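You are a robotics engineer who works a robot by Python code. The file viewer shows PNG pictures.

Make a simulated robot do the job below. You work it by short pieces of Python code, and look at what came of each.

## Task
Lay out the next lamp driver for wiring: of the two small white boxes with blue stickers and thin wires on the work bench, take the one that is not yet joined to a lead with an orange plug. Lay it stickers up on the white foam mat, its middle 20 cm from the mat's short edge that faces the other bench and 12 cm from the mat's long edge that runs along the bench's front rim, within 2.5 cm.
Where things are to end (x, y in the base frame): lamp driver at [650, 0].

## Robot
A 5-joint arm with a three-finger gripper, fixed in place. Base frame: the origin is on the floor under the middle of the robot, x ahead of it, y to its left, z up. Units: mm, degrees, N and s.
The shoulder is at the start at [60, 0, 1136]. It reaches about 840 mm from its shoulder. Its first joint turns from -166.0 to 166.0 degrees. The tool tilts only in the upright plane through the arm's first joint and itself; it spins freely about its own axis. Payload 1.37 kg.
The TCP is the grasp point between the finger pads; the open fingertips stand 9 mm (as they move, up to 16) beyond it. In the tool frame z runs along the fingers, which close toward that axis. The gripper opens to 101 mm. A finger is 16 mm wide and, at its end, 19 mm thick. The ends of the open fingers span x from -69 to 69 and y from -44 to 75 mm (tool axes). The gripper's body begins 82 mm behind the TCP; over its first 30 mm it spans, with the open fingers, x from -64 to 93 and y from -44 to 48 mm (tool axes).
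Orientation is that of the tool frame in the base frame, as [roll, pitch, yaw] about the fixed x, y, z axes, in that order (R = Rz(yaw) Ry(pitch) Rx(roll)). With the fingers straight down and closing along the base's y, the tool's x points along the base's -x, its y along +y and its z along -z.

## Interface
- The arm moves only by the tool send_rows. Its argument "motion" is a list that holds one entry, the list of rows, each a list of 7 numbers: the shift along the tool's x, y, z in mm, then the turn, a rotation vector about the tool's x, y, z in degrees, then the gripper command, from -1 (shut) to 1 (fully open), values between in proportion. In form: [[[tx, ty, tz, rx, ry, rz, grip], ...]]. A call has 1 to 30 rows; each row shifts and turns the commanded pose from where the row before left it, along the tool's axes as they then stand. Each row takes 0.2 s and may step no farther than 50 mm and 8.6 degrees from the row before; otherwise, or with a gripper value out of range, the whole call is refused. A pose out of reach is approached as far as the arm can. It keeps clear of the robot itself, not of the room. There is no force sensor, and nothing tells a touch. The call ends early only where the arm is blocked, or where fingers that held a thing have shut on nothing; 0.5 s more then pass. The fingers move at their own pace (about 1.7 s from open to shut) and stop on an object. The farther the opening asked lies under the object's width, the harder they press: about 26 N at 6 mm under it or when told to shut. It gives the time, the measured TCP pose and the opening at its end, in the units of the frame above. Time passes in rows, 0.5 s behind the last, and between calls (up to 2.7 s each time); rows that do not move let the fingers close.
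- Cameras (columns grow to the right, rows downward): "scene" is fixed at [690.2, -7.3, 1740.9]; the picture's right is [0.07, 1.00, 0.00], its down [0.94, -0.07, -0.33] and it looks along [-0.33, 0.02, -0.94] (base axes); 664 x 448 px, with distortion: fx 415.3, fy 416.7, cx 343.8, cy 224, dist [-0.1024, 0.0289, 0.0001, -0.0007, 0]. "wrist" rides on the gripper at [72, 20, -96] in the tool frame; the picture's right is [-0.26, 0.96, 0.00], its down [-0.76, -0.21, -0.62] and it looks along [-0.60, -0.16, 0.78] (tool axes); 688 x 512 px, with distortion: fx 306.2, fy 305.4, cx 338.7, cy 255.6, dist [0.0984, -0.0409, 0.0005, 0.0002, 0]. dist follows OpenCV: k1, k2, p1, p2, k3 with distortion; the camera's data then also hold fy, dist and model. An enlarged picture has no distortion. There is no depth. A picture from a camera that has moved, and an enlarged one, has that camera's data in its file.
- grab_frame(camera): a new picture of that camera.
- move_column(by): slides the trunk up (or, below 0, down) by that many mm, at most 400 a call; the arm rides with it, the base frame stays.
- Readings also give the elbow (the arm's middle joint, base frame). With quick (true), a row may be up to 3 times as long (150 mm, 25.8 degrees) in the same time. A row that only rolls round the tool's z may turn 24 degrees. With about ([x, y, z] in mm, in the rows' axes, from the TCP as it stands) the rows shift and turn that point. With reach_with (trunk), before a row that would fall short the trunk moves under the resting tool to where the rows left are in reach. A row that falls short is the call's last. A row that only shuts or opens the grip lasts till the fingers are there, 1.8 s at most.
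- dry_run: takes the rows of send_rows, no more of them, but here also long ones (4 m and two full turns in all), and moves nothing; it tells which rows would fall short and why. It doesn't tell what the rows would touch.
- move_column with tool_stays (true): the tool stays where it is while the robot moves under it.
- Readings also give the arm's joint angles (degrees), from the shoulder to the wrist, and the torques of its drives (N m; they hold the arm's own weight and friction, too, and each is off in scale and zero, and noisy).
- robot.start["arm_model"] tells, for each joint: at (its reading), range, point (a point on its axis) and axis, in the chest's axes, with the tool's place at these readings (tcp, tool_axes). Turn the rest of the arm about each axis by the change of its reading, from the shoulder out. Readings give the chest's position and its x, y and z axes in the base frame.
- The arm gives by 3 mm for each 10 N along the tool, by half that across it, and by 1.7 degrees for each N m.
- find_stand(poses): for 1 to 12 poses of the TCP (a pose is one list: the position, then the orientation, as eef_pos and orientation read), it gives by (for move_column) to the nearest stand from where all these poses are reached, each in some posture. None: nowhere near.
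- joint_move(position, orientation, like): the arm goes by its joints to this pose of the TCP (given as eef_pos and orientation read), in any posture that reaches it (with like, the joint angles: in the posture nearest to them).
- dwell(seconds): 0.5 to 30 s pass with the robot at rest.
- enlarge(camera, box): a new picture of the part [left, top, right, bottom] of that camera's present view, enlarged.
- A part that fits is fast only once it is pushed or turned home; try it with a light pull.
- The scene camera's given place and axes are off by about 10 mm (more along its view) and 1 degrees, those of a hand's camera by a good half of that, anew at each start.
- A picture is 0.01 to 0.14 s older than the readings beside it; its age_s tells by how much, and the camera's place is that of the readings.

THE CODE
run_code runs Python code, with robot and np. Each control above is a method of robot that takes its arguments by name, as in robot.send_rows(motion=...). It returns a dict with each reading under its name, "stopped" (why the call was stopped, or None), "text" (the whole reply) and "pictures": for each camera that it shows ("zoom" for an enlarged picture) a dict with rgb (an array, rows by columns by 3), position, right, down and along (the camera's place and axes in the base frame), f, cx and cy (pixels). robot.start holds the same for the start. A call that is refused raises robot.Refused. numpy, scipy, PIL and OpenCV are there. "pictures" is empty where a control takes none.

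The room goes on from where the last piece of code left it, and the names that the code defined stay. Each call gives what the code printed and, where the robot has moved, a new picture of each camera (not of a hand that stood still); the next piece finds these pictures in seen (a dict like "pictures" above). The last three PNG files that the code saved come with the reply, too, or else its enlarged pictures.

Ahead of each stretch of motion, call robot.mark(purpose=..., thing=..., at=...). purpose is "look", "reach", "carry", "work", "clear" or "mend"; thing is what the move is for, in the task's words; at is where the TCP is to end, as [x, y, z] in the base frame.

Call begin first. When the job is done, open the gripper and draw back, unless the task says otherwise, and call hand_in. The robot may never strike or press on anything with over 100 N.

Request:
begin()

```text
The code runs in /workdir/runs/start0.
time: 0.0
eef_pos: [437.2, 231.2, 1067.9]
orientation: [-179.9, -0.1, 180.0]
finger_gap: 98.6
joint angles: [-31.5, 30.1, 0.0, 91.5, 0.0, 58.4, 31.5]
joint torques: [-0.45, -12.3, -0.02, -3.32, -0.02, -0.11, 0.0]
elbow: [227.5, 103.5, 1409.6]
trunk travel left (down, up): [-535.0, 55.0]
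chest position: [-1.0, 1.7, 1136.4]
chest axes: [[1.0, 0.0, 0.0001], [0.0, 1.0, -0.0013], [-0.0001, 0.0013, 1.0]]
at 0 s; pictures: scene, wrist
```

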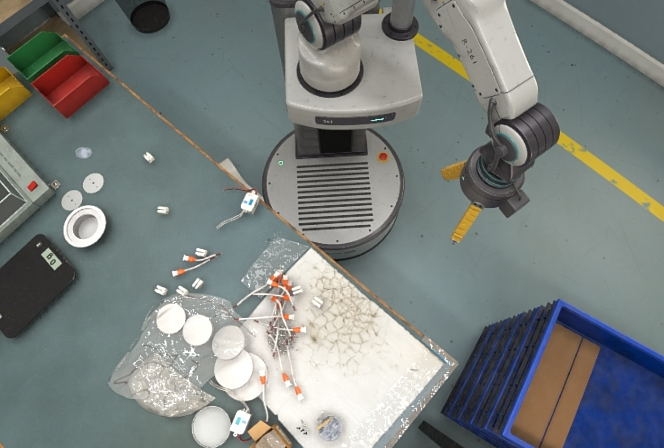

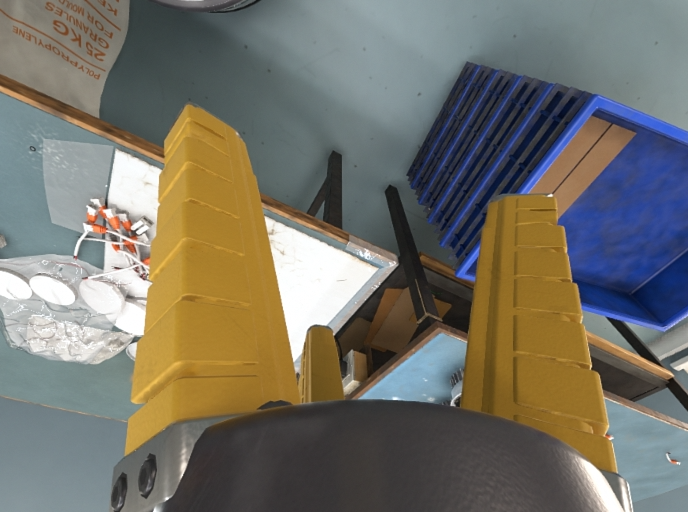

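```python
print(robot.start.keys())
print(robot.start['arm_model'])
print(robot.start['text'])
from PIL import Image
def save(p,name): Image.fromarray(p['rgb']).save(name)
def meta(p): return {k:v for k,v in p.items() if k!='rgb'}
for k,p in robot.start['pictures'].items(): print(k,meta(p))
z1=robot.enlarge(camera='scene',box=[200,160,290,240])['pictures']['zoom']; save(z1,'z1.png'); print(meta(z1), z1['rgb'].shape)
z2=robot.enlarge(camera='scene',box=[190,350,320,448])['pictures']['zoom']; save(z2,'z2.png')
z3=robot.enlarge(camera='scene',box=[200,220,480,448])['pictures']['zoom']; save(z3,'z3.png'); print(meta(z3), z3['rgb'].shape)
```

```text
dict_keys(['stopped', 'text', 'time', 'eef_pos', 'orientation', 'finger_gap', 'joint angles', 'joint torques', 'elbow', 'trunk travel left (down, up)', 'chest position', 'chest axes', 'pictures', 'arm_model'])
{'at': [-31.52, 30.09, 0.0, 91.46, 0.0, 58.44, 31.52], 'range': [[-164.0, 164.0], [-84.0, 118.0], [0.0, 0.0], [2.0, 147.0], [0.0, 0.0], [-115.0, 115.0], [-172.0, 172.0]], 'point': [[60.1, -1.3, -156.3], [60.1, -1.5, 0.1], [103.4, 25.0, 87.8], [230.3, 102.5, 274.9], [307.1, 149.7, 260.7], [437.1, 229.5, 167.1], [437.1, 229.6, 97.1]], 'axis': [[-0.0001, 0.0013, -1.0], [-0.5228, 0.8524, 0.0012], [0.0, 0.0, 0.0], [-0.5228, 0.8524, 0.0012], [0.0, 0.0, 0.0], [-0.5228, 0.8524, 0.0012], [0.0, 0.0014, -1.0]], 'slides': [False, False, False, False, False, False, False], 'tcp': [437.1, 229.9, -67.8], 'tool_axes': [[-1.0, -0.0001, 0.0], [-0.0001, 1.0, 0.0014], [0.0, 0.0014, -1.0]]}
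time: 0.0
eef_pos: [437.2, 231.2, 1067.9]
orientation: [-179.9, -0.1, 180.0]
finger_gap: 98.6
joint angles: [-31.5, 30.1, 0.0, 91.5, 0.0, 58.4, 31.5]
joint torques: [-0.45, -12.3, -0.02, -3.32, -0.02, -0.11, 0.0]
elbow: [227.5, 103.5, 1409.6]
trunk travel left (down, up): [-535.0, 55.0]
chest position: [-1.0, 1.7, 1136.4]
chest axes: [[1.0, 0.0, 0.0001], [0.0, 1.0, -0.0013], [-0.0001, 0.0013, 1.0]]
scene {'position': array([ 690.2,   -7.3, 1740.9]), 'right': array([0.0714, 0.9974, 0.    ]), 'down': array([ 0.9417, -0.0674, -0.3295]), 'along': array([-0.3287,  0.0235, -0.9441]), 'f': 415.3, 'cx': 343.8, 'cy': 224.0, 'fy': 416.7, 'dist': array([-1.024e-01,  2.890e-02,  1.000e-04, -7.000e-04,  0.000e+00]), 'model': 'radial', 'age_s': 0.115}
wrist {'position': array([ 366. ,  251.9, 1164.3]), 'right': array([ 2.646e-01,  9.644e-01, -8.000e-04]), 'down': array([ 0.7563, -0.207 ,  0.6206]), 'along': array([ 0.5982, -0.1648, -0.7841]), 'f': 306.2, 'cx': 338.7, 'cy': 255.6, 'fy': 305.4, 'dist': array([ 0.0984, -0.0409,  0.0005,  0.0002,  0.    ]), 'model': 'radial', 'age_s': 0.122}
{'position': array([ 690.2,   -7.3, 1740.9]), 'right': array([0.0714, 0.9974, 0.    ]), 'down': array([ 0.9417, -0.0674, -0.3295]), 'along': array([-0.3287,  0.0235, -0.9441]), 'f': 2297.5, 'cx': 884.2, 'cy': 357.6, 'age_s': 0.115} (447, 664, 3)
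{'position': array([ 690.2,   -7.3, 1740.9]), 'right': array([0.0714, 0.9974, 0.    ]), 'down': array([ 0.9417, -0.0674, -0.3295]), 'along': array([-0.3287,  0.0235, -0.9441]), 'f': 785.4, 'cx': 339.2, 'cy': 7.6, 'age_s': 0.115} (447, 664, 3)
at 0 s; pictures: z1.png, z2.png, z3.png
```

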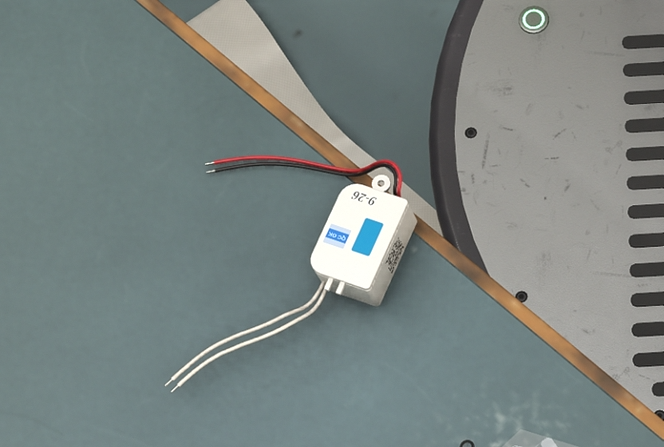

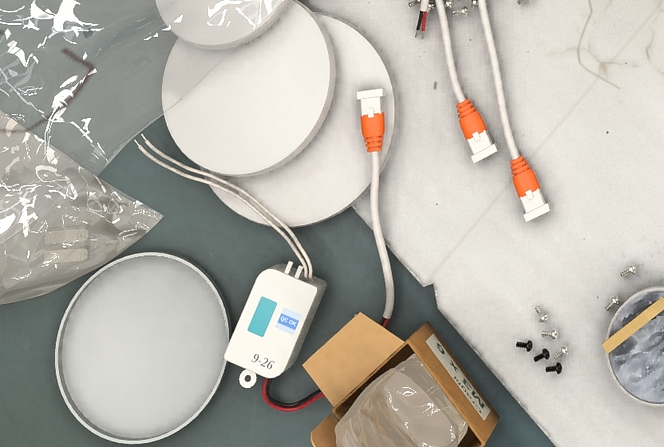

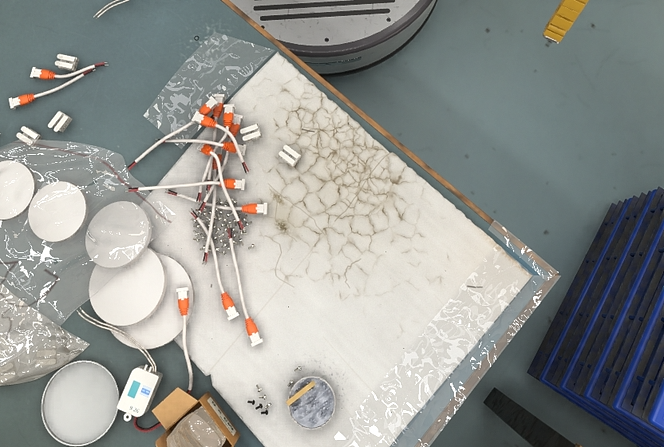

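```python
import cv2
def ray(p,u,v):
    fx=p['f']; fy=p.get('fy',fx)
    if 'dist' in p and p['dist'] is not None:
        K=np.array([[fx,0,p['cx']],[0,fy,p['cy']],[0,0,1]])
        x,y=cv2.undistortPointsIter(np.array([[[u,v]]],float),K,np.array(p['dist'],float),None,None,(3,100,1e-9))[0,0]
    else:
        x=(u-p['cx'])/fx; y=(v-p['cy'])/fy
    d=x*np.array(p['right'])+y*np.array(p['down'])+np.array(p['along'])
    return np.array(p['position'],float), d/np.linalg.norm(d)
def onz(p,u,v,z):
    o,d=ray(p,u,v); return o+d*(z-o[2])/d[2]
def tri(*obs):
    A=np.zeros((3,3));b=np.zeros(3);rs=[]
    for p,u,v in obs:
        o,d=ray(p,u,v);M=np.eye(3)-np.outer(d,d);A+=M;b+=M@o;rs.append((o,M))
    X=np.linalg.solve(A,b)
    return X.round(1),[round(float(np.linalg.norm(M@(X-o))),1) for o,M in rs]
def proj(p,X):
    X=np.array(X,float)-p['position']; x=X@p['right']/(X@p['along']); y=X@p['down']/(X@p['along'])
    if 'dist' in p:
        k1,k2,p1,p2,k3=p['dist']; r2=x*x+y*y; s=1+k1*r2+k2*r2*r2
        x,y=x*s+2*p1*x*y+p2*(r2+2*x*x), y*s+p1*(r2+2*y*y)+2*p2*x*y
    return np.array([p['cx']+p['f']*x,p['cy']+p.get('fy',p['f'])*y])
w1=robot.enlarge(camera='wrist',box=[320,210,440,300])['pictures']['zoom']; save(w1,'w1.png')
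w2=robot.enlarge(camera='wrist',box=[20,120,180,280])['pictures']['zoom']; save(w2,'w2.png')
z4=robot.enlarge(camera='scene',box=[380,320,490,400])['pictures']['zoom']; save(z4,'z4.png')
```

```text
at 0 s; pictures: w1.png, w2.png, z4.png
```

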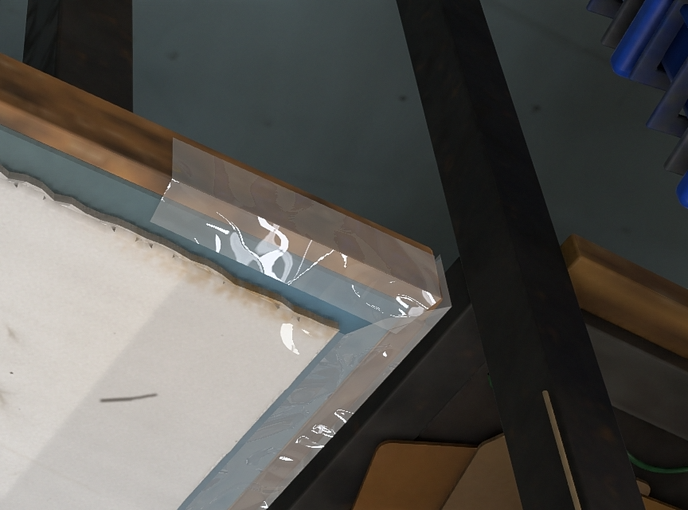

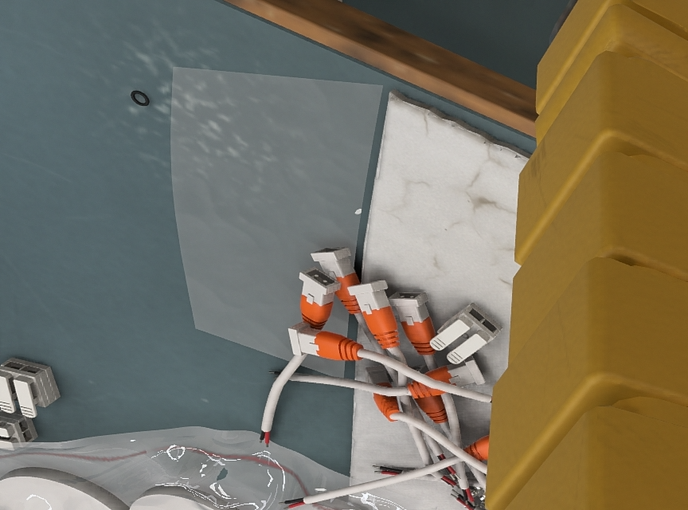

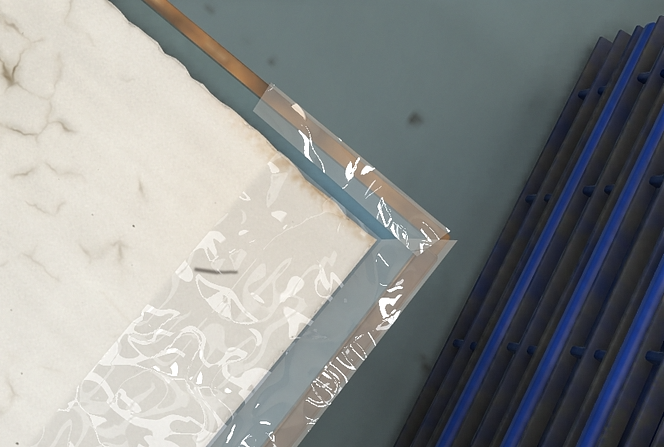

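```python
z5=robot.enlarge(camera='scene',box=[230,225,350,315])['pictures']['zoom']; save(z5,'z5.png')
z6=robot.enlarge(camera='scene',box=[225,180,275,220])['pictures']['zoom']; save(z6,'z6.png')
```

```text
at 0 s; pictures: z5.png, z6.png
```

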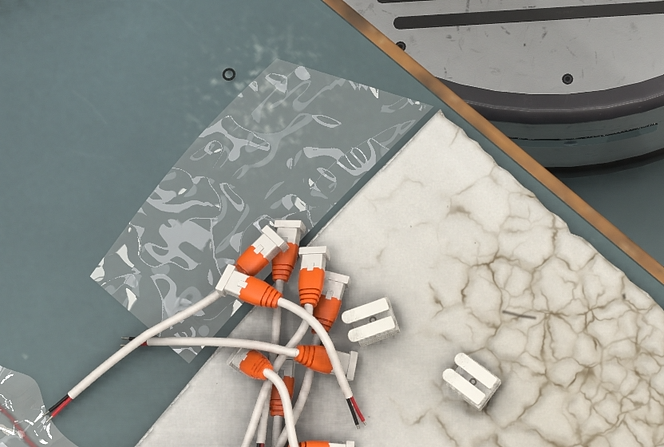

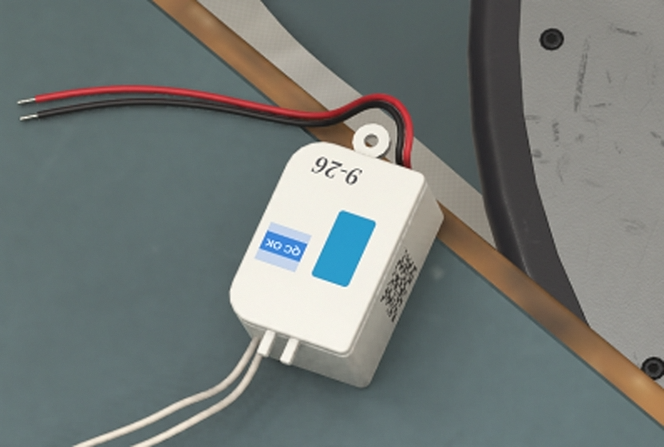

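```python
print('mat corner R',tri((z4,376,240),(w1,339,331)))
print('mark l',tri((z4,196,270),(w1,101,400)))
print('mark r',tri((z4,237,272),(w1,157,395)))
print('tape',tri((z4,254,111),(w1,151,221)))
print('mat corner L',tri((z5,440,110),(w2,390,93)))
print('washer',tri((z5,229,74),(w2,140,98)))
print('film',tri((z5,277,59),(w2,173,67)))
print('film2',tri((z5,90,277),(w2,196,328)))
```

```text
mat corner R (array([701.3, 222.2, 778.3]), [6.0, 6.0])
mark l (array([708.7, 146.8, 778.3]), [6.9, 6.9])
mark r (array([710.5, 163.6, 779. ]), [7.1, 7.1])
tape (array([647.2, 178.8, 778.1]), [6.5, 6.5])
mat corner L (array([418.9, -59.1, 773.9]), [12.6, 12.6])
washer (array([ 393.3, -163.4,  767.6]), [14.3, 14.3])
film (array([ 387. , -139.6,  768.2]), [13.9, 13.9])
film2 (array([ 489.5, -230.4,  766.5]), [14.2, 14.2])
at 0 s; pictures: none, as the robot has not moved
```

```python
for zt in (790,795):
    pts={k:onz(z6,*uv,zt) for k,uv in dict(TL=(301,137),TR=(428,172),BR=(349,354),BL=(222,315)).items()}
    print({k:v.round(1) for k,v in pts.items()})
    print('w',np.linalg.norm(pts['TL']-pts['TR']),np.linalg.norm(pts['BL']-pts['BR']),'l',np.linalg.norm(pts['TR']-pts['BR']),np.linalg.norm(pts['TL']-pts['BL']))
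    d=pts['BR']-pts['TR']; print(np.degrees(np.arctan2(d[1],d[0])), np.mean(list(pts.values()),0))
for z in (765,770,775): print(onz(z6,367,388,z), onz(z6,446,217,z))
for uv in [(205,163),(205,172),(166,385),(172,391),(381,184),(385,160)]: print(uv,onz(z1,*uv,771).round(1))
b1=robot.enlarge(camera='scene',box=[250,110,420,270])['pictures']['zoom']; save(b1,'b1.png')
b2=robot.enlarge(camera='scene',box=[420,130,560,255])['pictures']['zoom']; save(b2,'b2.png')
b3=robot.enlarge(camera='wrist',box=[0,0,344,256])['pictures']['zoom']; save(b3,'b3.png')
```

```text
{'TL': array([ 257.9, -219.3,  790. ]), 'TR': array([ 268.5, -190.9,  790. ]), 'BR': array([ 311. , -208.4,  790. ]), 'BL': array([ 299.7, -236.5,  790. ])}
w 30.31091933908259 30.244733467721854 l 45.941058518418195 45.172308834275114
-22.452699779320355 [ 284.28330686 -213.75380702  790.        ]
{'TL': array([ 260.2, -218.2,  795. ]), 'TR': array([ 270.7, -189.9,  795. ]), 'BR': array([ 313. , -207.4,  795. ]), 'BL': array([ 301.8, -235.3,  795. ])}
w 30.151539176399417 30.08570132202975 l 45.699492325767 44.93478486312007
-22.452699779320326 [ 286.41768846 -212.66823647  795.        ]
[ 309.54102887 -209.62257315  765.        ] [ 268.93317761 -191.61846372  765.        ]
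[ 311.49132588 -208.58597835  770.        ] [ 271.09152797 -190.67411253  770.        ]
[ 313.4416229  -207.54938355  775.        ] [ 273.24987833 -189.72976135  775.        ]
(205, 163) [ 235.4 -288.5  771. ]
(205, 172) [ 240.  -288.4  771. ]
(166, 385) [ 342.6 -303.1  771. ]
(172, 391) [ 345.6 -300.3  771. ]
(381, 184) [ 251.8 -207.6  771. ]
(385, 160) [ 239.9 -205.8  771. ]
at 0 s; pictures: b1.png, b2.png, b3.png
```

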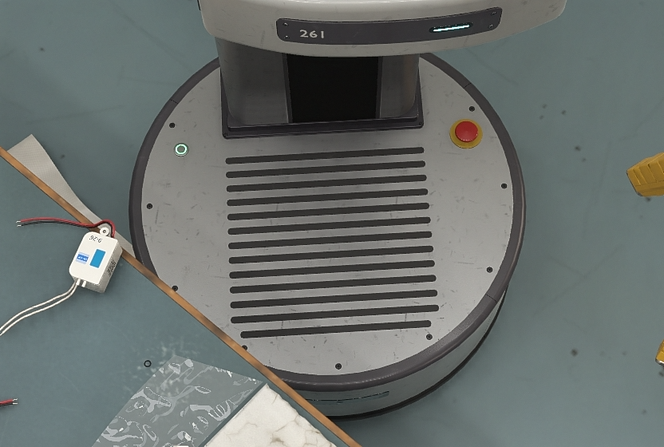

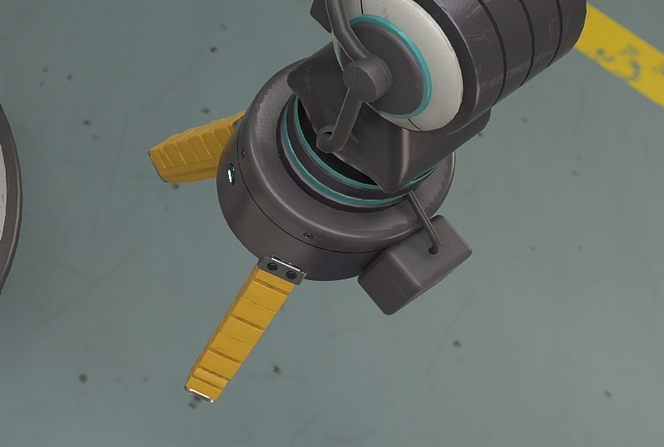

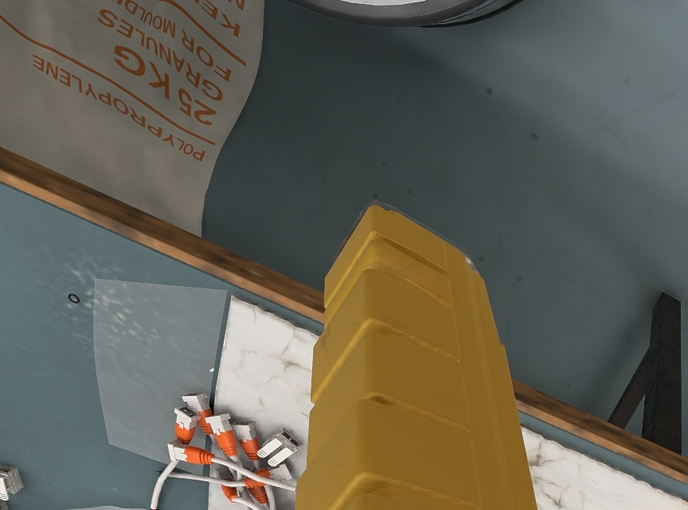

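```python
from scipy.spatial.transform import Rotation as Rot, Slerp
def Rof(o): return Rot.from_euler('xyz',o,degrees=True)
def Rdown(dyaw): return Rot.from_euler('xyz',[180,0,180+dyaw],degrees=True)
def g_of(mm): return float(np.clip(mm/101*2-1,-1,1))
state=dict(p=np.array(robot.start['eef_pos'],float),R=Rof(robot.start['orientation']),g=1.0)
def rows_from(poses):
    p,R=state['p'],state['R']; rows=[]
    for q,Q,g in poses:
        t=R.inv().apply(np.array(q)-p); r=(R.inv()*Q).as_rotvec(degrees=True)
        rows.append([*map(float,t),*map(float,r),float(g)]); p,R=np.array(q,float),Q
    return rows
def ease(n):
    s=np.arange(1,n+1)/n; return s*s*(3-2*s)
def bez(ctrl,n):
    ctrl=np.array(ctrl,float); ts=np.linspace(0,1,600); P=[]
    for t in ts:
        c=ctrl.copy()
        while len(c)>1: c=c[:-1]*(1-t)+c[1:]*t
        P.append(c[0])
    P=np.array(P); L=np.r_[0,np.cumsum(np.linalg.norm(np.diff(P,axis=0),axis=1))]
    return np.array([[np.interp(s*L[-1],L,P[:,k]) for k in range(3)] for s in ease(n)])
def plan(ctrl,Q,g,n):
    P=bez([state['p'],*ctrl],n); sl=Slerp([0,1],Rot.concatenate([state['R'],Q]))
    return [(P[i],sl(s),state['g']+(g-state['g'])*s) for i,s in enumerate(ease(n))]
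def go(poses):
    r=robot.send_rows(motion=[rows_from(poses)])
    state.update(p=np.array(poses[-1][0],float),R=poses[-1][1],g=poses[-1][2])
    print(r['text']); print('stopped',r['stopped']); return r
print(proj(b2,[501.2,194.3,1059]),'vs (198,397)', proj(b2,[373.2,194.3,1059]),'vs (156,166)')
for uv in [(265,208),(232,316),(255,343),(288,155),(311,402),(243,184),(245,285)]: print(uv,onz(z3,*uv,778).round())
ps=plan([[330,-80,1030],[288,-206,990],[288,-206,920]],Rdown(-82.5),g_of(80),18)
rows=rows_from(ps); print(np.round(rows,1))
print(robot.dry_run(motion=[rows])['text'])
print(robot.find_stand(poses=[[288,-206,920,180,0,97.5],[288,-206,785,180,0,97.5],[650,0,790,180,0,165],[650,0,900,180,0,165]])['text'])
```

```text
[191.3465269  403.65497628] vs (198,397) [152.53051241 168.78655271] vs (156,166)
(265, 208) [601. -90. 778.]
(232, 316) [ 718. -132.  778.]
(255, 343) [ 749. -107.  778.]
(288, 155) [540. -59. 778.]
(311, 402) [813. -47. 778.]
(243, 184) [ 571. -115.  778.]
(245, 285) [ 686. -116.  778.]
[[  1.5  -4.2   0.5  -0.   -0.    0.7   1. ]
 [  4.  -12.1   1.5  -0.   -0.    2.1   1. ]
 [  5.6 -19.2   2.4  -0.   -0.    3.3   1. ]
 [  5.8 -25.6   3.3  -0.   -0.    4.3   0.9]
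 [  4.7 -31.    4.1  -0.   -0.    5.1   0.9]
 [  2.1 -35.4   5.   -0.   -0.    5.8   0.9]
 [ -1.7 -38.5   5.8  -0.   -0.    6.3   0.9]
 [ -6.2 -40.    6.7  -0.   -0.    6.7   0.8]
 [-11.1 -39.9   7.6  -0.   -0.    6.8   0.8]
 [-15.7 -38.    8.7  -0.   -0.    6.8   0.8]
 [-19.5 -34.7  10.   -0.   -0.    6.7   0.7]
 [-21.9 -30.1  11.5  -0.   -0.    6.3   0.7]
 [-22.4 -24.5  13.4  -0.   -0.    5.8   0.7]
 [-20.5 -18.3  15.6  -0.   -0.    5.1   0.6]
 [-15.7 -11.6  17.7  -0.   -0.    4.3   0.6]
 [ -8.4  -5.3  17.4  -0.   -0.    3.3   0.6]
 [ -2.3  -1.3  12.5  -0.   -0.    2.1   0.6]
 [ -0.2  -0.1   4.5  -0.   -0.    0.7   0.6]]
every row is in reach
by: None
at 0 s; pictures: scene, wrist
```

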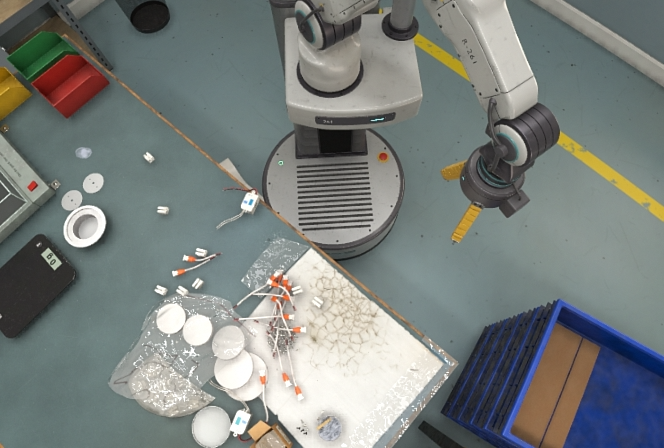

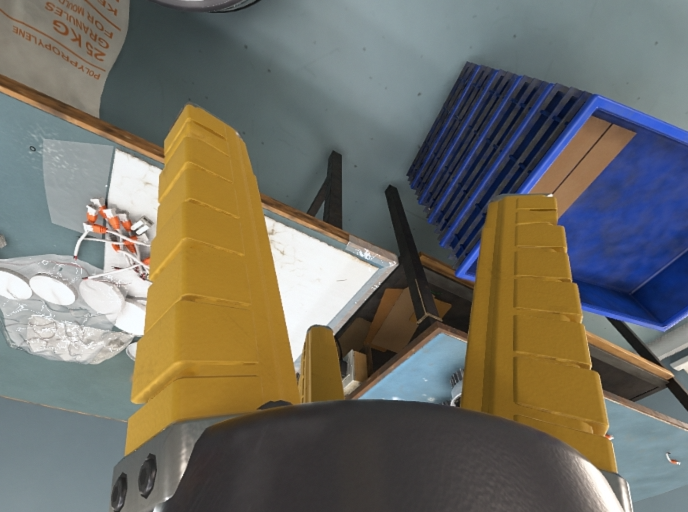

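```python
for P in [[288,-206,920,180,0,97.5],[288,-206,850,180,0,97.5],[288,-206,785,180,0,97.5],[288,-206,785,180,0,-142.5],[650,0,790,180,0,165],[650,0,900,180,0,165]]:
    print(P,robot.find_stand(poses=[P])['text'])
ps2=ps+[(np.array([288,-206,785.]),Rdown(-82.5),.5),(np.array([288,-206,900.]),Rdown(-82.5),.5),(np.array([650,0,900.]),Rdown(-15),.5),(np.array([650,0,785.]),Rdown(-15),.5)]
print(robot.dry_run(motion=[rows_from(ps2)])['text'])
```

```text
[288, -206, 920, 180, 0, 97.5] by: 0.0
[288, -206, 850, 180, 0, 97.5] by: 0.0
[288, -206, 785, 180, 0, 97.5] by: 0.0
[288, -206, 785, 180, 0, -142.5] by: 0.0
[650, 0, 790, 180, 0, 165] by: None
[650, 0, 900, 180, 0, 165] by: None
every row is in reach
at 0 s; pictures: scene, wrist
```

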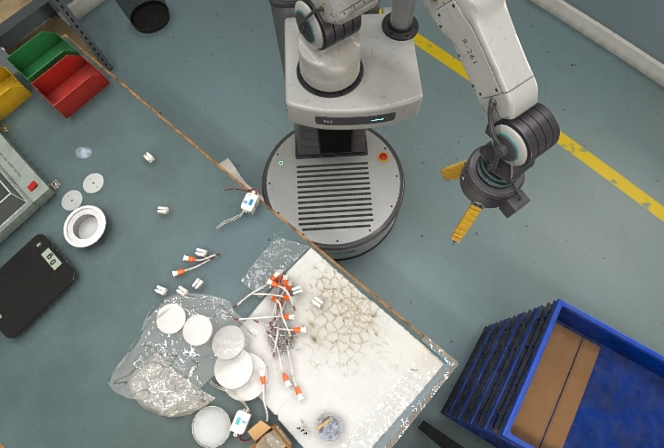

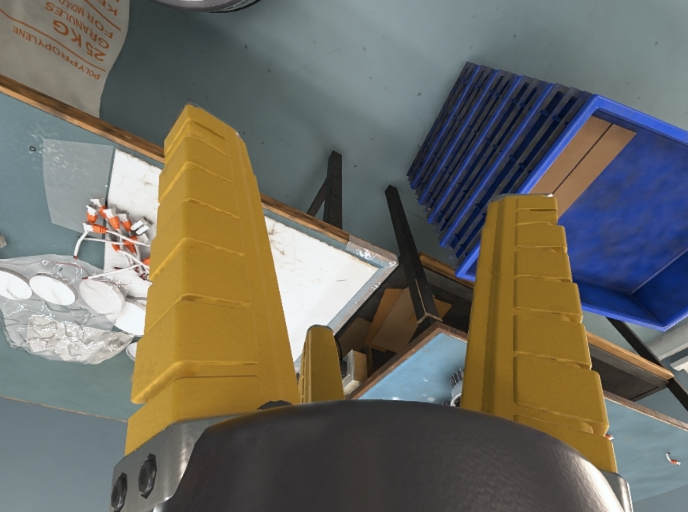

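```python
robot.mark(purpose='reach',thing='lamp driver not yet joined to a lead',at=[288,-206,789])
r=go(ps)
h1=robot.grab_frame(camera='wrist')['pictures']['wrist']
u,v=proj(h1,[285,-213,785]); print(u,v)
h1z=robot.enlarge(camera='wrist',box=[int(u-80),int(v-60),int(u+80),int(v+60)])['pictures']['zoom']; save(h1z,'h1z.png')
```

```text
time: 4.0
eef_pos: [289.9, -204.5, 919.3]
orientation: [-179.8, -0.2, 97.5]
finger_gap: 78.4
joint angles: [41.9, 32.7, 0.0, 133.6, 0.0, 13.9, 40.5]
joint torques: [-0.19, -9.82, -0.04, -1.2, -0.03, 0.08, 0.04]
elbow: [216.3, -142.6, 1402.3]
joints allow a turn about the tool's z of: [130.0, -210.0]
trunk travel left (down, up): [-535.0, 55.0]
chest position: [0.6, -0.1, 1136.5]
chest axes: [[1.0, 0.0, 0.0004], [0.0, 1.0, 0.0], [-0.0004, 0.0, 1.0]]
stopped None
335.1343996505705 151.687502936085
at 4 s; pictures: scene, wrist, h1z.png
```

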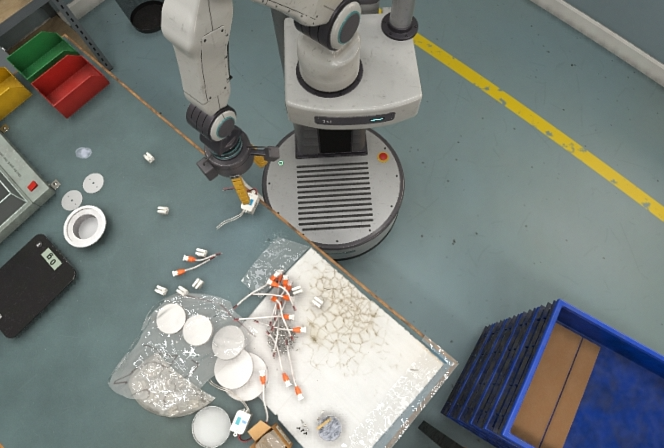

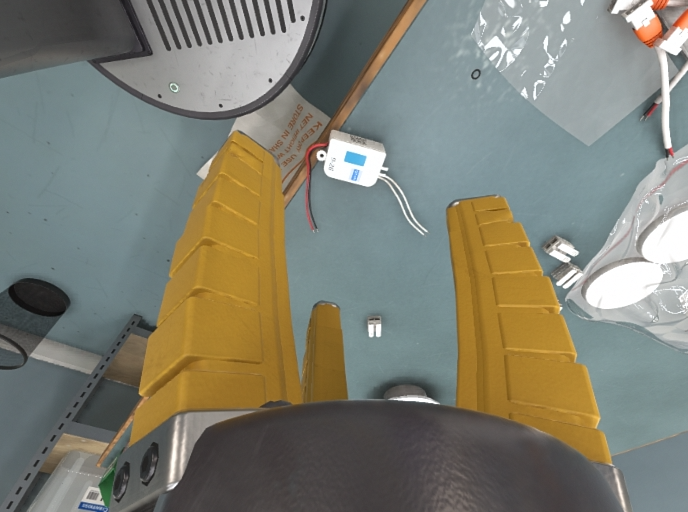

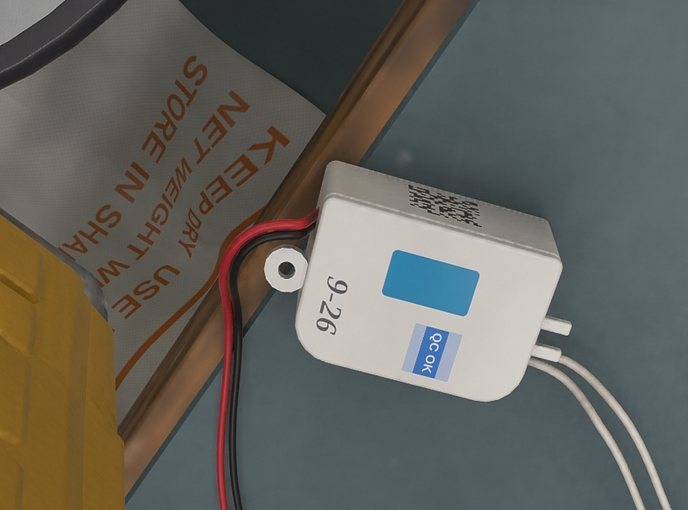

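```python
h1b=robot.enlarge(camera='wrist',box=[450,0,688,178])['pictures']['zoom']; save(h1b,'h1b.png')
h1c=robot.enlarge(camera='wrist',box=[270,190,480,348])['pictures']['zoom']; save(h1c,'h1c.png')
z7=robot.enlarge(camera='scene',box=[140,130,300,238])['pictures']['zoom']; save(z7,'z7.png')
pose1=(np.array(r['eef_pos']),Rof(r['orientation']))
pose0=(np.array(robot.start['eef_pos']),Rof(robot.start['orientation']))
print(meta(h1))
```

```text
{'position': array([ 299.1, -132. , 1015.1]), 'right': array([ 0.9908, -0.1352, -0.0015]), 'down': array([-0.1052, -0.7781,  0.6193]), 'along': array([-0.0849, -0.6135, -0.7851]), 'f': 306.2, 'cx': 338.7, 'cy': 255.6, 'fy': 305.4, 'dist': array([ 0.0984, -0.0409,  0.0005,  0.0002,  0.    ]), 'model': 'radial', 'age_s': 0.108}
at 4 s; pictures: h1b.png, h1c.png, z7.png
```

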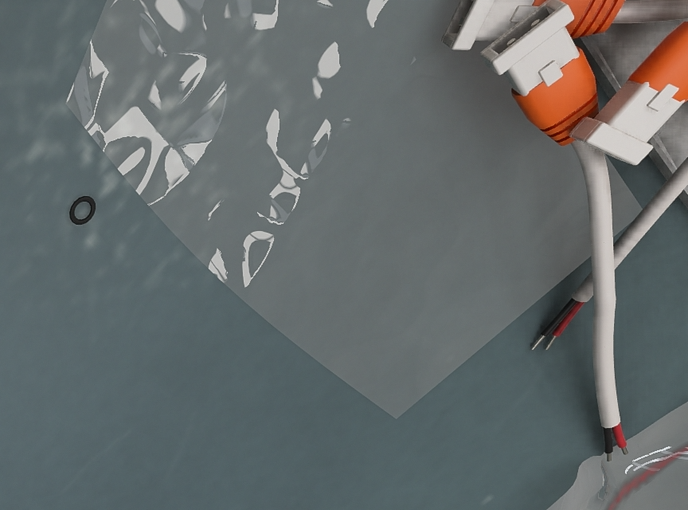

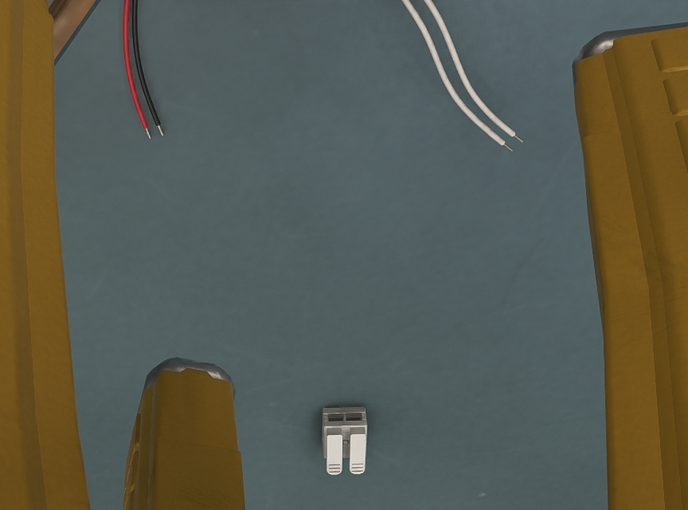

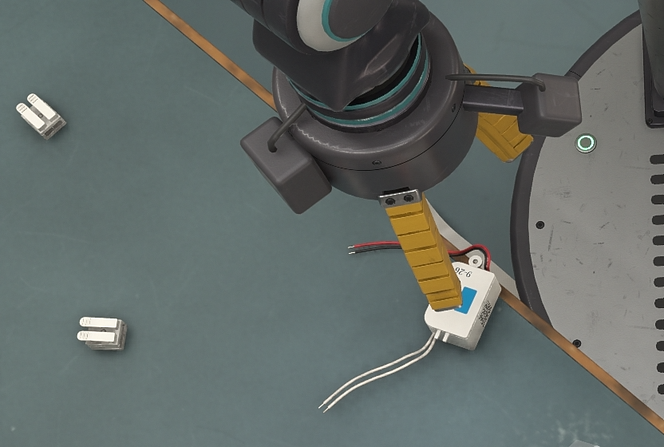

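```python
from scipy.optimize import least_squares
OBS=dict(
washer=[(z5,229,74),(w2,140,98),(h1b,82.5,210)],
film=[(z5,277,59),(w2,173,67),(h1b,66,102)],
film2=[(z5,90,277),(w2,196,328),(h1b,396,418)],
matR=[(z4,376,240),(w1,339,331)], markl=[(z4,196,270),(w1,101,400)], markr=[(z4,237,272),(w1,157,395)],
tape=[(z4,254,111),(w1,151,221)], matL=[(z5,440,110),(w2,390,95)],
blue=[(z6,344,248.5),(h1z,431,283)], qc=[(z6,283,246),(h1z,432,353)], ear=[(z6,371,141),(h1z,286,269)],
red=[(z1,205,163),(h1c,150,138)], black=[(z1,206,172),(h1c,162,136)],
wh1=[(z1,165,386),(h1c,512,151)], wh2=[(z1,171,392),(h1c,522,142)],
btn=[(z7,587,143),(h1,174,87.5)], c1=[(z7,80,322),(h1c,334,474)], c2=[(z7,78,337),(h1c,358,474)])
def is_scene(p): return p['position'][2]>1600
def corr(p,x):
    e=x[:6] if is_scene(p) else x[6:12]
    A=np.array([p['right'],p['down'],p['along']],float).T
    U,_,Vt=np.linalg.svd(A); A=U@Vt
    q=dict(p); q['position']=np.array(p['position'])+A@e[:3]
    A=A@Rot.from_rotvec(e[3:],degrees=True).as_matrix()
    q['right'],q['down'],q['along']=A.T
    return q
def BA(OBS):
    names=list(OBS); X0=np.array([tri(*OBS[n])[0] for n in names])
    def res(x):
        P=dict(zip(names,x[12:].reshape(-1,3))); out=list(x[:12]/np.array([8,8,14,.7,.7,.7,4,4,5,.45,.45,.45]))
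        for n in names:
            for p,u,v in OBS[n]:
                q=corr(p,x); dist=np.linalg.norm(P[n]-q['position'])
                sig=np.hypot(1.0,(0.2 if is_scene(p) else 0.3+0.0012*dist)*p['f']/dist)
                out+=list((proj(q,P[n])-[u,v])/sig)
        out+=[(P['film'][2]-P['film2'][2])/1,(P['washer'][2]-P['film'][2]-0.5)/1,(P['matR'][2]-P['matL'][2])/1,(P['markl'][2]-P['matL'][2])/1,(P['blue'][2]-P['qc'][2])/0.3]
        return np.array(out)
    s=least_squares(res,np.r_[np.zeros(12),X0.ravel()],loss='soft_l1')
    C=np.linalg.inv(s.jac.T@s.jac); sd=np.sqrt(np.diag(C))
    print('cost',s.cost,'cam',s.x[:12].round(2))
    for i,n in enumerate(names): print(n,s.x[12+3*i:15+3*i].round(1),sd[12+3*i:15+3*i].round(1))
    return s.x[:12],dict(zip(names,s.x[12:].reshape(-1,3)))
cx_,PT=BA(OBS)
print(proj(corr(b2,cx_),[501.2,194.3,1059]),'vs (198,397)', proj(corr(b2,cx_),[373.2,194.3,1059]),'vs (156,166)')
```

```text
cost 4.61708929399238 cam [-0.66  4.18 -6.77 -0.83 -0.01 -0.29 -0.63 -6.37 -6.05  0.26 -0.33  0.14]
washer [ 394.  -176.1  745.3] [3.  3.7 9.3]
film [ 387.3 -151.7  744.9] [2.9 3.4 9.2]
film2 [ 493.7 -245.5  744.8] [3.9 4.7 9.2]
matR [719.2 224.1 748.5] [6.5 4.1 9.5]
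markl [726.2 145.  749.2] [6.3 4.1 9.5]
markr [728.2 162.5 750. ] [6.4 4.1 9.6]
tape [662.6 178.7 746.3] [5.8 3.7 9.7]
matL [420.9 -69.6 749. ] [3.1 3.  9.5]
blue [ 299.  -216.2  770.3] [2.7 3.7 9.2]
qc [ 297.5 -230.   770.3] [2.7 3.8 9.2]
ear [ 272.  -210.6  768. ] [2.7 3.6 9.5]
red [ 247.1 -297.8  746.8] [3.1 4.5 9.4]
black [ 251.4 -297.4  746.5] [3.1 4.5 9.4]
wh1 [ 360.9 -309.2  759.9] [3.3 4.8 9.1]
wh2 [ 363.9 -306.5  759.6] [3.3 4.8 9.1]
btn [-111.4 -216.8  176.4] [101.6  25.6 206.3]
c1 [ 293.7 -461.1  760.9] [3.9 6.2 9.1]
c2 [ 303.8 -461.5  761.3] [4.  6.2 9.1]
[188.98611755 375.64959922] vs (198,397) [152.62362524 142.86223267] vs (156,166)
at 4 s; pictures: none, as the robot has not moved
```

```python
state.update(p=np.array(r['eef_pos'],float))
robot.mark(purpose='reach',thing='lamp driver not yet joined to a lead',at=[300,-214,770])
r=go(plan([[299,-213,880],[299,-213,830]],Rdown(-82.5),g_of(80),6))
h2=robot.grab_frame(camera='wrist')['pictures']['wrist']
u,v=proj(corr(h2,cx_),[298,-222,765]); print(u,v)
h2z=robot.enlarge(camera='wrist',box=[int(u-100),int(v-60),int(u+100),int(v+90)])['pictures']['zoom']; save(h2z,'h2z.png')
u,v=proj(corr(h2,cx_),PT['washer']); print(u,v)
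h2b=robot.enlarge(camera='wrist',box=[int(u-60),int(v-70),int(u+100),int(v+50)])['pictures']['zoom']; save(h2b,'h2b.png')
z8=robot.enlarge(camera='scene',box=[190,150,310,231])['pictures']['zoom']; save(z8,'z8.png')
```

```text
time: 5.5
eef_pos: [297.0, -213.4, 830.9]
orientation: [-179.8, -0.2, 97.5]
finger_gap: 78.4
joint angles: [41.8, 49.7, 0.0, 129.3, 0.0, 1.2, 40.6]
joint torques: [0.11, -11.41, -0.09, -0.5, 0.06, -0.15, -0.01]
elbow: [269.6, -187.1, 1328.1]
joints allow a turn about the tool's z of: [130.0, -210.0]
trunk travel left (down, up): [-535.0, 55.0]
chest position: [0.7, -0.2, 1136.5]
chest axes: [[1.0, 0.0, 0.0003], [0.0, 1.0, 0.0001], [-0.0003, -0.0001, 1.0]]
stopped None
345.3198133929413 209.312368591794
518.6407677943115 89.08337637524596
at 6 s; pictures: scene, wrist, h2z.png, h2b.png, z8.png
```

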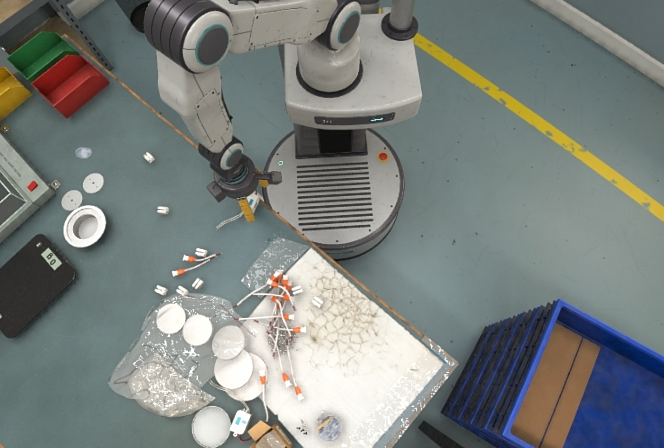

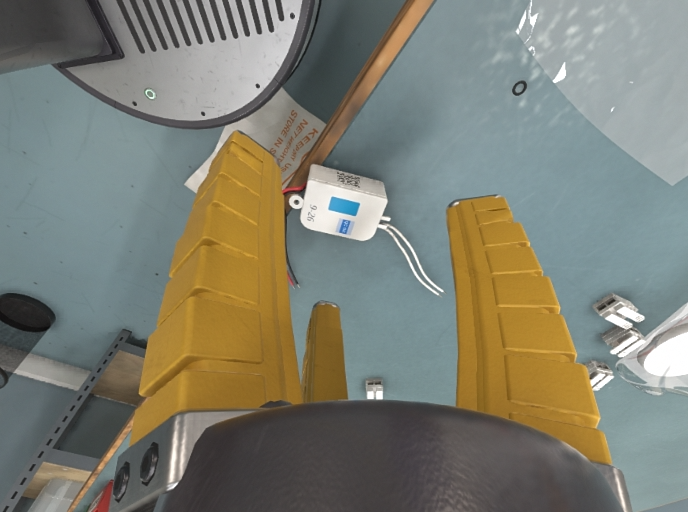

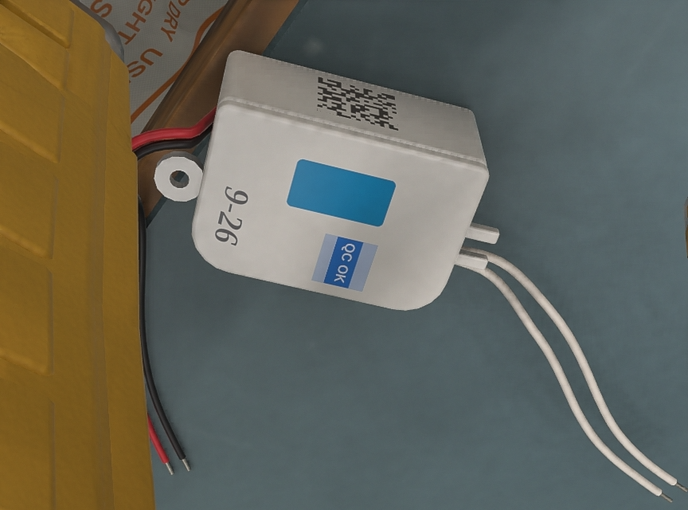

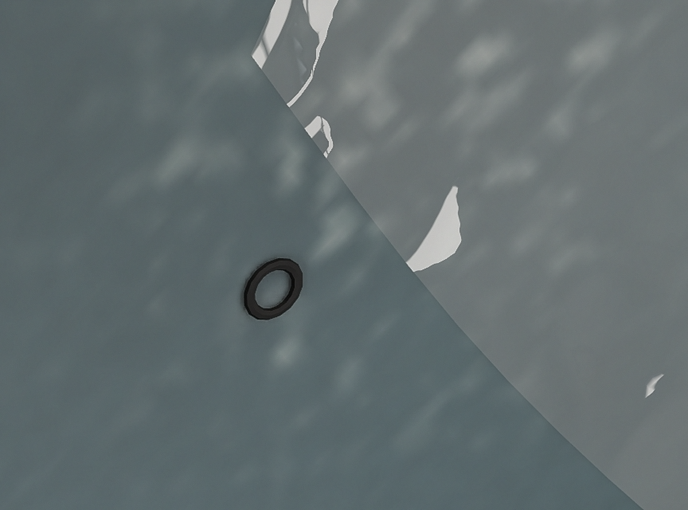

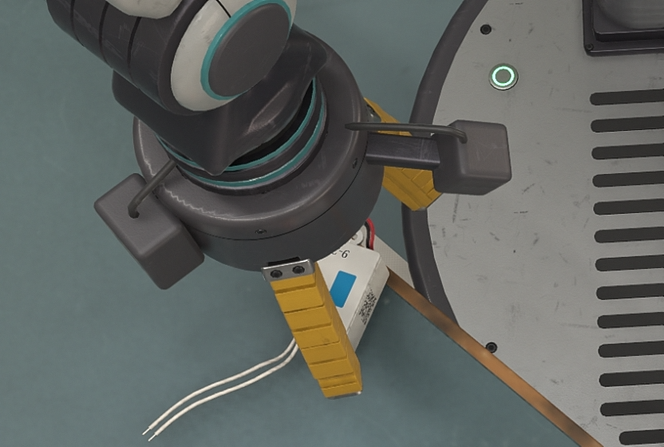

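```python
pose2=(np.array(r['eef_pos']),Rof(r['orientation']))
for n,o in dict(washer=(h2b,273.5,289),film=(h2b,252,55),blue=(h2z,341.5,192.5),qc=(h2z,344.5,263),ear=(h2z,179,179),red=(h2z,172,474),black=(h2z,188,471),wh1=(h2z,672,502),wh2=(h2z,687,491),btn=(h2,150,94),film2=(h2,673,185)).items(): OBS[n].append(o)
cx_,PT=BA(OBS)
f1=robot.enlarge(camera='wrist',box=[190,115,310,205])['pictures']['zoom']; save(f1,'f1.png')
f2=robot.enlarge(camera='wrist',box=[420,175,540,265])['pictures']['zoom']; save(f2,'f2.png')
f3=robot.enlarge(camera='wrist',box=[266,280,386,370])['pictures']['zoom']; save(f3,'f3.png')
```

```text
cost 12.328159553457416 cam [-1.04 -1.75  4.17 -0.75  0.07 -0.51 -2.91 -5.74 -9.71  0.49 -0.39  0.11]
washer [ 389.5 -171.4  754.5] [2.4 2.5 9.4]
film [ 382.8 -147.7  754.1] [2.3 2.4 9.4]
film2 [ 487.5 -239.   754. ] [3.1 3.3 9.4]
matR [707.8 222.9 758.5] [3.9 4.1 9.6]
markl [714.9 145.2 759.1] [3.8 4.1 9.6]
markr [716.8 162.4 760.1] [3.8 4.1 9.7]
tape [652.3 178.1 756.7] [3.5 3.7 9.7]
matL [415.8 -66.3 758.8] [2.1 2.4 9.5]
blue [ 296.5 -210.8  779.4] [2.4 2.3 9.3]
qc [ 295.1 -224.4  779.5] [2.5 2.3 9.3]
ear [ 270.4 -205.2  778.4] [2.4 2.2 9.5]
red [ 246.1 -290.9  756.5] [2.9 2.6 9.4]
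black [ 250.2 -290.5  756.2] [2.9 2.6 9.4]
wh1 [ 357.5 -301.9  768.8] [3.  3.  9.3]
wh2 [ 360.5 -299.2  768.7] [3.  3.  9.3]
btn [ -83.6 -205.3  242.4] [24.1  5.9 46.2]
c1 [ 291.4 -452.3  767.4] [3.9 3.8 9.4]
c2 [ 301.2 -452.6  767.8] [3.9 3.8 9.4]
at 6 s; pictures: f1.png, f2.png, f3.png
```

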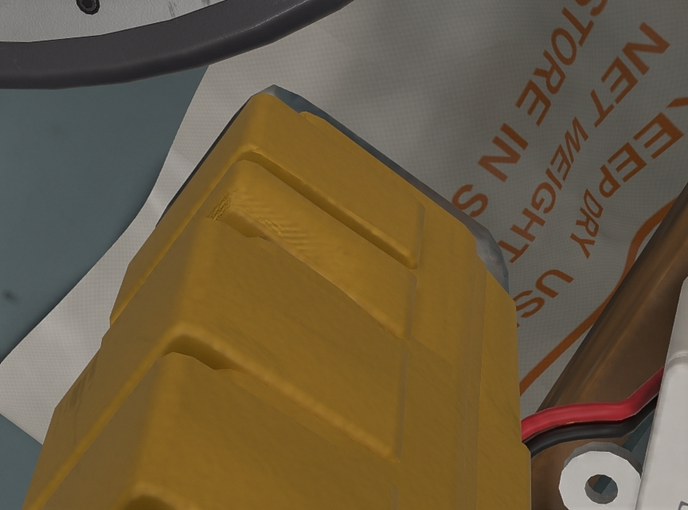

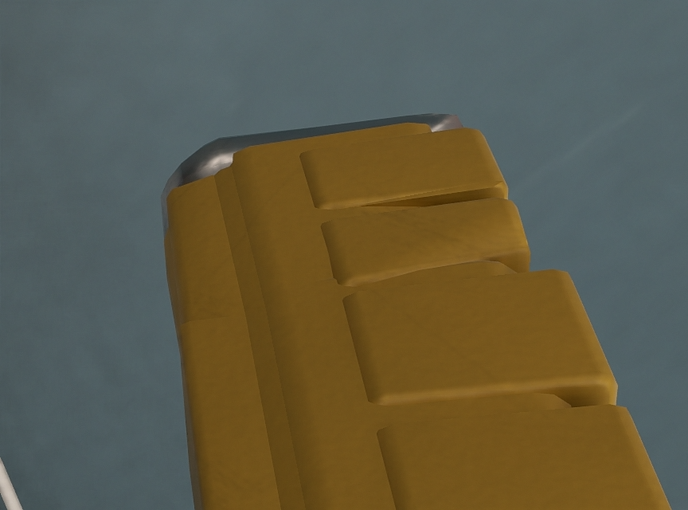

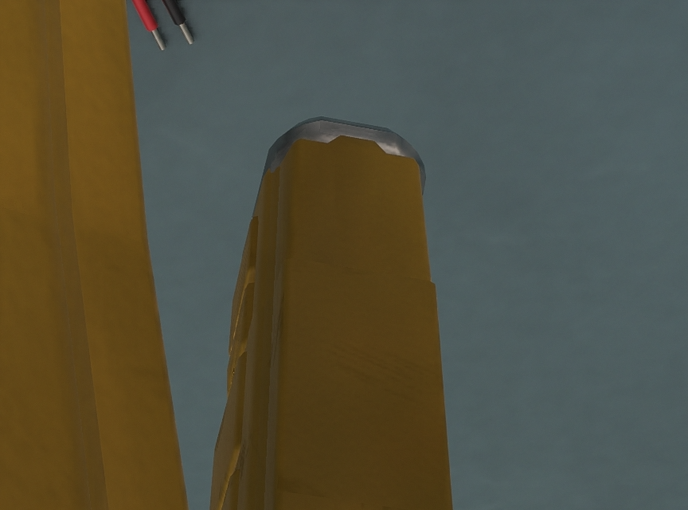

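```python
def fpt(pose,phi,r,t,z):
    a=np.radians(phi); q=np.array([r*np.cos(a)-t*np.sin(a), r*np.sin(a)+t*np.cos(a), z]); return pose[0]+pose[1].apply(q)
# name: (prior r,t,z),(sd), [(pic,u,v,pose,phi,sign)]
FE=dict(
g1=((52,8,0),(10,.7,20),[(f2,318,208,pose2,90,-1),(f1,417,268,pose2,-30,1)]),
g2=((52,8,-10),(10,.7,20),[(f2,338,286,pose2,90,-1),(f1,405,340,pose2,-30,1)]),
g3=((52,8,-20),(10,.7,20),[(f2,370,403,pose2,90,-1),(f1,398,458,pose2,-30,1)]),
tipo=((60,6.5,11),(5,1,1),[(f2,447,114,pose2,90,-1),(f1,273,86,pose2,-30,1)]),
tipi=((42,0,12),(2,.7,1.5),[(f3,350,121,pose2,210,1)]),
step=((40,7,-5),(2,1,20),[(f2,185,322,pose2,90,-1),(f3,434,283,pose2,210,-1)]),
scr=((55,0,-85),(15,.3,20),[(b2,281,270.5,pose0,210,1),(z7,400,198.5,pose1,90,1),(z8,288.5,271.5,pose2,90,1)]),
tips=((61,0,10.5),(2,.5,1.5),[(z7,445,308,pose1,90,1),(z8,342,396,pose2,90,1)]),
tips0=((72,0,8),(2,.5,1.5),[(b2,198,397,pose0,210,1)]))
def BA2(OBS,FE):
    names=list(OBS); X0=np.array([tri(*OBS[n])[0] for n in names]); N=len(names); fn=list(FE)
    def res(x,verbose=False):
        P=dict(zip(names,x[12:12+3*N].reshape(-1,3))); F=dict(zip(fn,x[12+3*N:].reshape(-1,3)))
        out=list(x[:12]/np.array([8,8,14,.7,.7,.7,4,4,5,.45,.45,.45]))
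        for n in names:
            for p,u,v in OBS[n]:
                q=corr(p,x); dist=np.linalg.norm(P[n]-q['position'])
                sig=np.hypot(1.0,(0.3 if is_scene(p) else 0.4+0.0015*dist)*p['f']/dist)
                out+=list((proj(q,P[n])-[u,v])/sig)
        for n in fn:
            pr,sd,ob=FE[n]; out+=list((F[n]-pr)/np.array(sd))
            for p,u,v,pose,phi,sg in ob:
                q=corr(p,x); X=fpt(pose,phi,F[n][0],sg*F[n][1],F[n][2]); dist=np.linalg.norm(X-q['position'])
                e=(proj(q,X)-[u,v])/((0.8 if is_scene(p) else 0.5)*p['f']/dist); out+=list(e)
                if verbose: print('  ',n,F[n].round(1),e.round(1))
        out+=[(P['film'][2]-P['film2'][2])/1,(P['washer'][2]-P['film'][2]-0.5)/1,(P['matR'][2]-P['matL'][2])/1,(P['markl'][2]-P['matL'][2])/1,(P['blue'][2]-P['qc'][2])/0.3]
        return np.array(out)
    s=least_squares(res,np.r_[np.zeros(12),X0.ravel(),np.ravel([FE[n][0] for n in fn])])
    C=np.linalg.inv(s.jac.T@s.jac); sd=np.sqrt(np.diag(C)); res(s.x,True)
    print('cost',s.cost,'cam',s.x[:12].round(2))
    for i,n in enumerate(names): print(n,s.x[12+3*i:15+3*i].round(1),sd[12+3*i:15+3*i].round(1))
    return s.x[:12],dict(zip(names,s.x[12:12+3*N].reshape(-1,3)))
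cx_,PT=BA2(OBS,FE)
q=corr(h2z,cx_); zt=PT['blue'][2]
E={k:[onz(q,*uv,zt).round(1) for uv in l] for k,l in dict(qr=[(235,104),(475,165)],rnd=[(228,273),(395,309)],ear=[(217,115),(194,220)],peg=[(485,185),(447,280)]).items()}
for k,(a,b) in E.items(): print(k,a,b,np.degrees(np.arctan2(*(b-a)[1::-1])))
print('bottom',onz(q,235,51,PT['film'][2]),onz(q,468,108,PT['film'][2]))
```

```text
g1 [52.2  8.1  0.8] [-0.2  0.5]
   g1 [52.2  8.1  0.8] [-0.  -0.5]
   g2 [50.7  7.9 -8.1] [0.1 0. ]
   g2 [50.7  7.9 -8.1] [ 0.1 -0.1]
   g3 [ 48.4   8.1 -20.5] [-0.  -0.1]
   g3 [ 48.4   8.1 -20.5] [-0.1  0.1]
   tipo [64.9  6.7 11.2] [0.1 0.3]
   tipo [64.9  6.7 11.2] [ 0.2 -0.1]
   tipi [42.4  0.7 12.4] [0.7 0.2]
   step [41.   6.8 -6.8] [-0.2 -0.1]
   step [41.   6.8 -6.8] [-0.   0.1]
   scr [ 39.9  -0.1 -82.1] [-0.2  0. ]
   scr [ 39.9  -0.1 -82.1] [0.6 1.8]
   scr [ 39.9  -0.1 -82.1] [-1.7 -1.7]
   tips [61.3  0.2 10.1] [1.6 1.4]
   tips [61.3  0.2 10.1] [-1.1 -1.5]
   tips0 [74.7 -0.1  8.4] [-0.1 -0.7]
cost 28.53208806898472 cam [ -7.24  -2.1    0.21  -0.62   0.28  -0.36  -3.3   -0.18 -12.58   0.66
  -0.7    0.3 ]
washer [ 387.8 -173.6  760.4] [0.5 0.8 1.9]
film [ 381.4 -149.8  759.9] [0.5 0.7 1.9]
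film2 [ 485.3 -241.5  759.6] [0.7 1.  1.8]
matR [707.  219.  764.5] [1.3 1.  2.3]
markl [713.8 141.5 764.9] [1.3 0.9 2.3]
markr [715.7 158.5 765.9] [1.3 1.  2.8]
tape [651.5 174.5 762.9] [1.2 0.9 2.8]
matL [414.6 -68.7 764.7] [0.7 0.8 2.2]
blue [ 294.8 -212.6  785.1] [0.5 0.8 2. ]
qc [ 293.4 -226.1  785.1] [0.5 0.9 2. ]
ear [ 268.8 -206.9  783.9] [0.7 0.9 2.6]
red [ 243.9 -292.5  761.4] [0.8 1.3 2.4]
black [ 248.  -292.1  761.2] [0.8 1.3 2.4]
wh1 [ 355.4 -303.9  774. ] [0.6 1.1 2. ]
wh2 [ 358.3 -301.2  773.9] [0.6 1.1 2. ]
btn [ -80.9 -202.9  259.3] [23.5  5.  44.1]
c1 [ 288.4 -454.1  771.6] [1.  1.8 2.6]
c2 [ 298.3 -454.4  772. ] [1.  1.7 2.6]
qr [ 280.4 -195.1  785.1] [ 316.6 -210.7  785.1] -23.31310557671408
rnd [ 273.1 -225.5  785.1] [ 301.  -237.   785.1] -22.400789621905936
ear [ 277.2 -196.5  785.1] [ 269.5 -214.3  785.1] -113.39254975754636
peg [ 318.  -214.6  785.1] [ 310.5 -232.1  785.1] -113.19859051364818
bottom [ 278.21923958 -196.06639816  759.88669607] [ 317.88545162 -212.40053711  759.88669607]
at 6 s; pictures: none, as the robot has not moved
```

```python
state.update(p=np.array(r['eef_pos'],float))
robot.mark(purpose='reach',thing='lamp driver not yet joined to a lead',at=[295.5,-210.5,781])
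r=go(plan([[295.5,-210.5,810],[295.5,-210.5,781]],Rdown(-83),g_of(72),5))
h3z=robot.enlarge(camera='wrist',box=[210,130,490,340])['pictures']['zoom']; save(h3z,'h3z.png')
z9=robot.enlarge(camera='scene',box=[200,165,300,232])['pictures']['zoom']; save(z9,'z9.png')
for n in ('blue','qc','ear'): print(n,proj(corr(h3z,cx_),PT[n]))
```

```text
time: 6.8
eef_pos: [295.4, -211.2, 780.1]
orientation: [-179.7, -0.3, 97.4]
finger_gap: 71.6
joint angles: [41.7, 59.2, 0.0, 126.4, 0.0, -5.2, 41.0]
joint torques: [-0.87, -12.89, 0.1, 0.44, -0.04, -0.2, 0.02]
elbow: [292.8, -206.9, 1279.5]
joints allow a turn about the tool's z of: [130.0, -210.0]
trunk travel left (down, up): [-535.0, 55.0]
chest position: [0.8, -0.3, 1136.5]
chest axes: [[1.0, 0.0, 0.0001], [0.0, 1.0, 0.0001], [-0.0001, -0.0001, 1.0]]
stopped None
blue [342.82714367 338.87647847]
qc [344.89172993 395.14304148]
ear [189.56760895 325.91498227]
at 7 s; pictures: scene, wrist, h3z.png, z9.png
```

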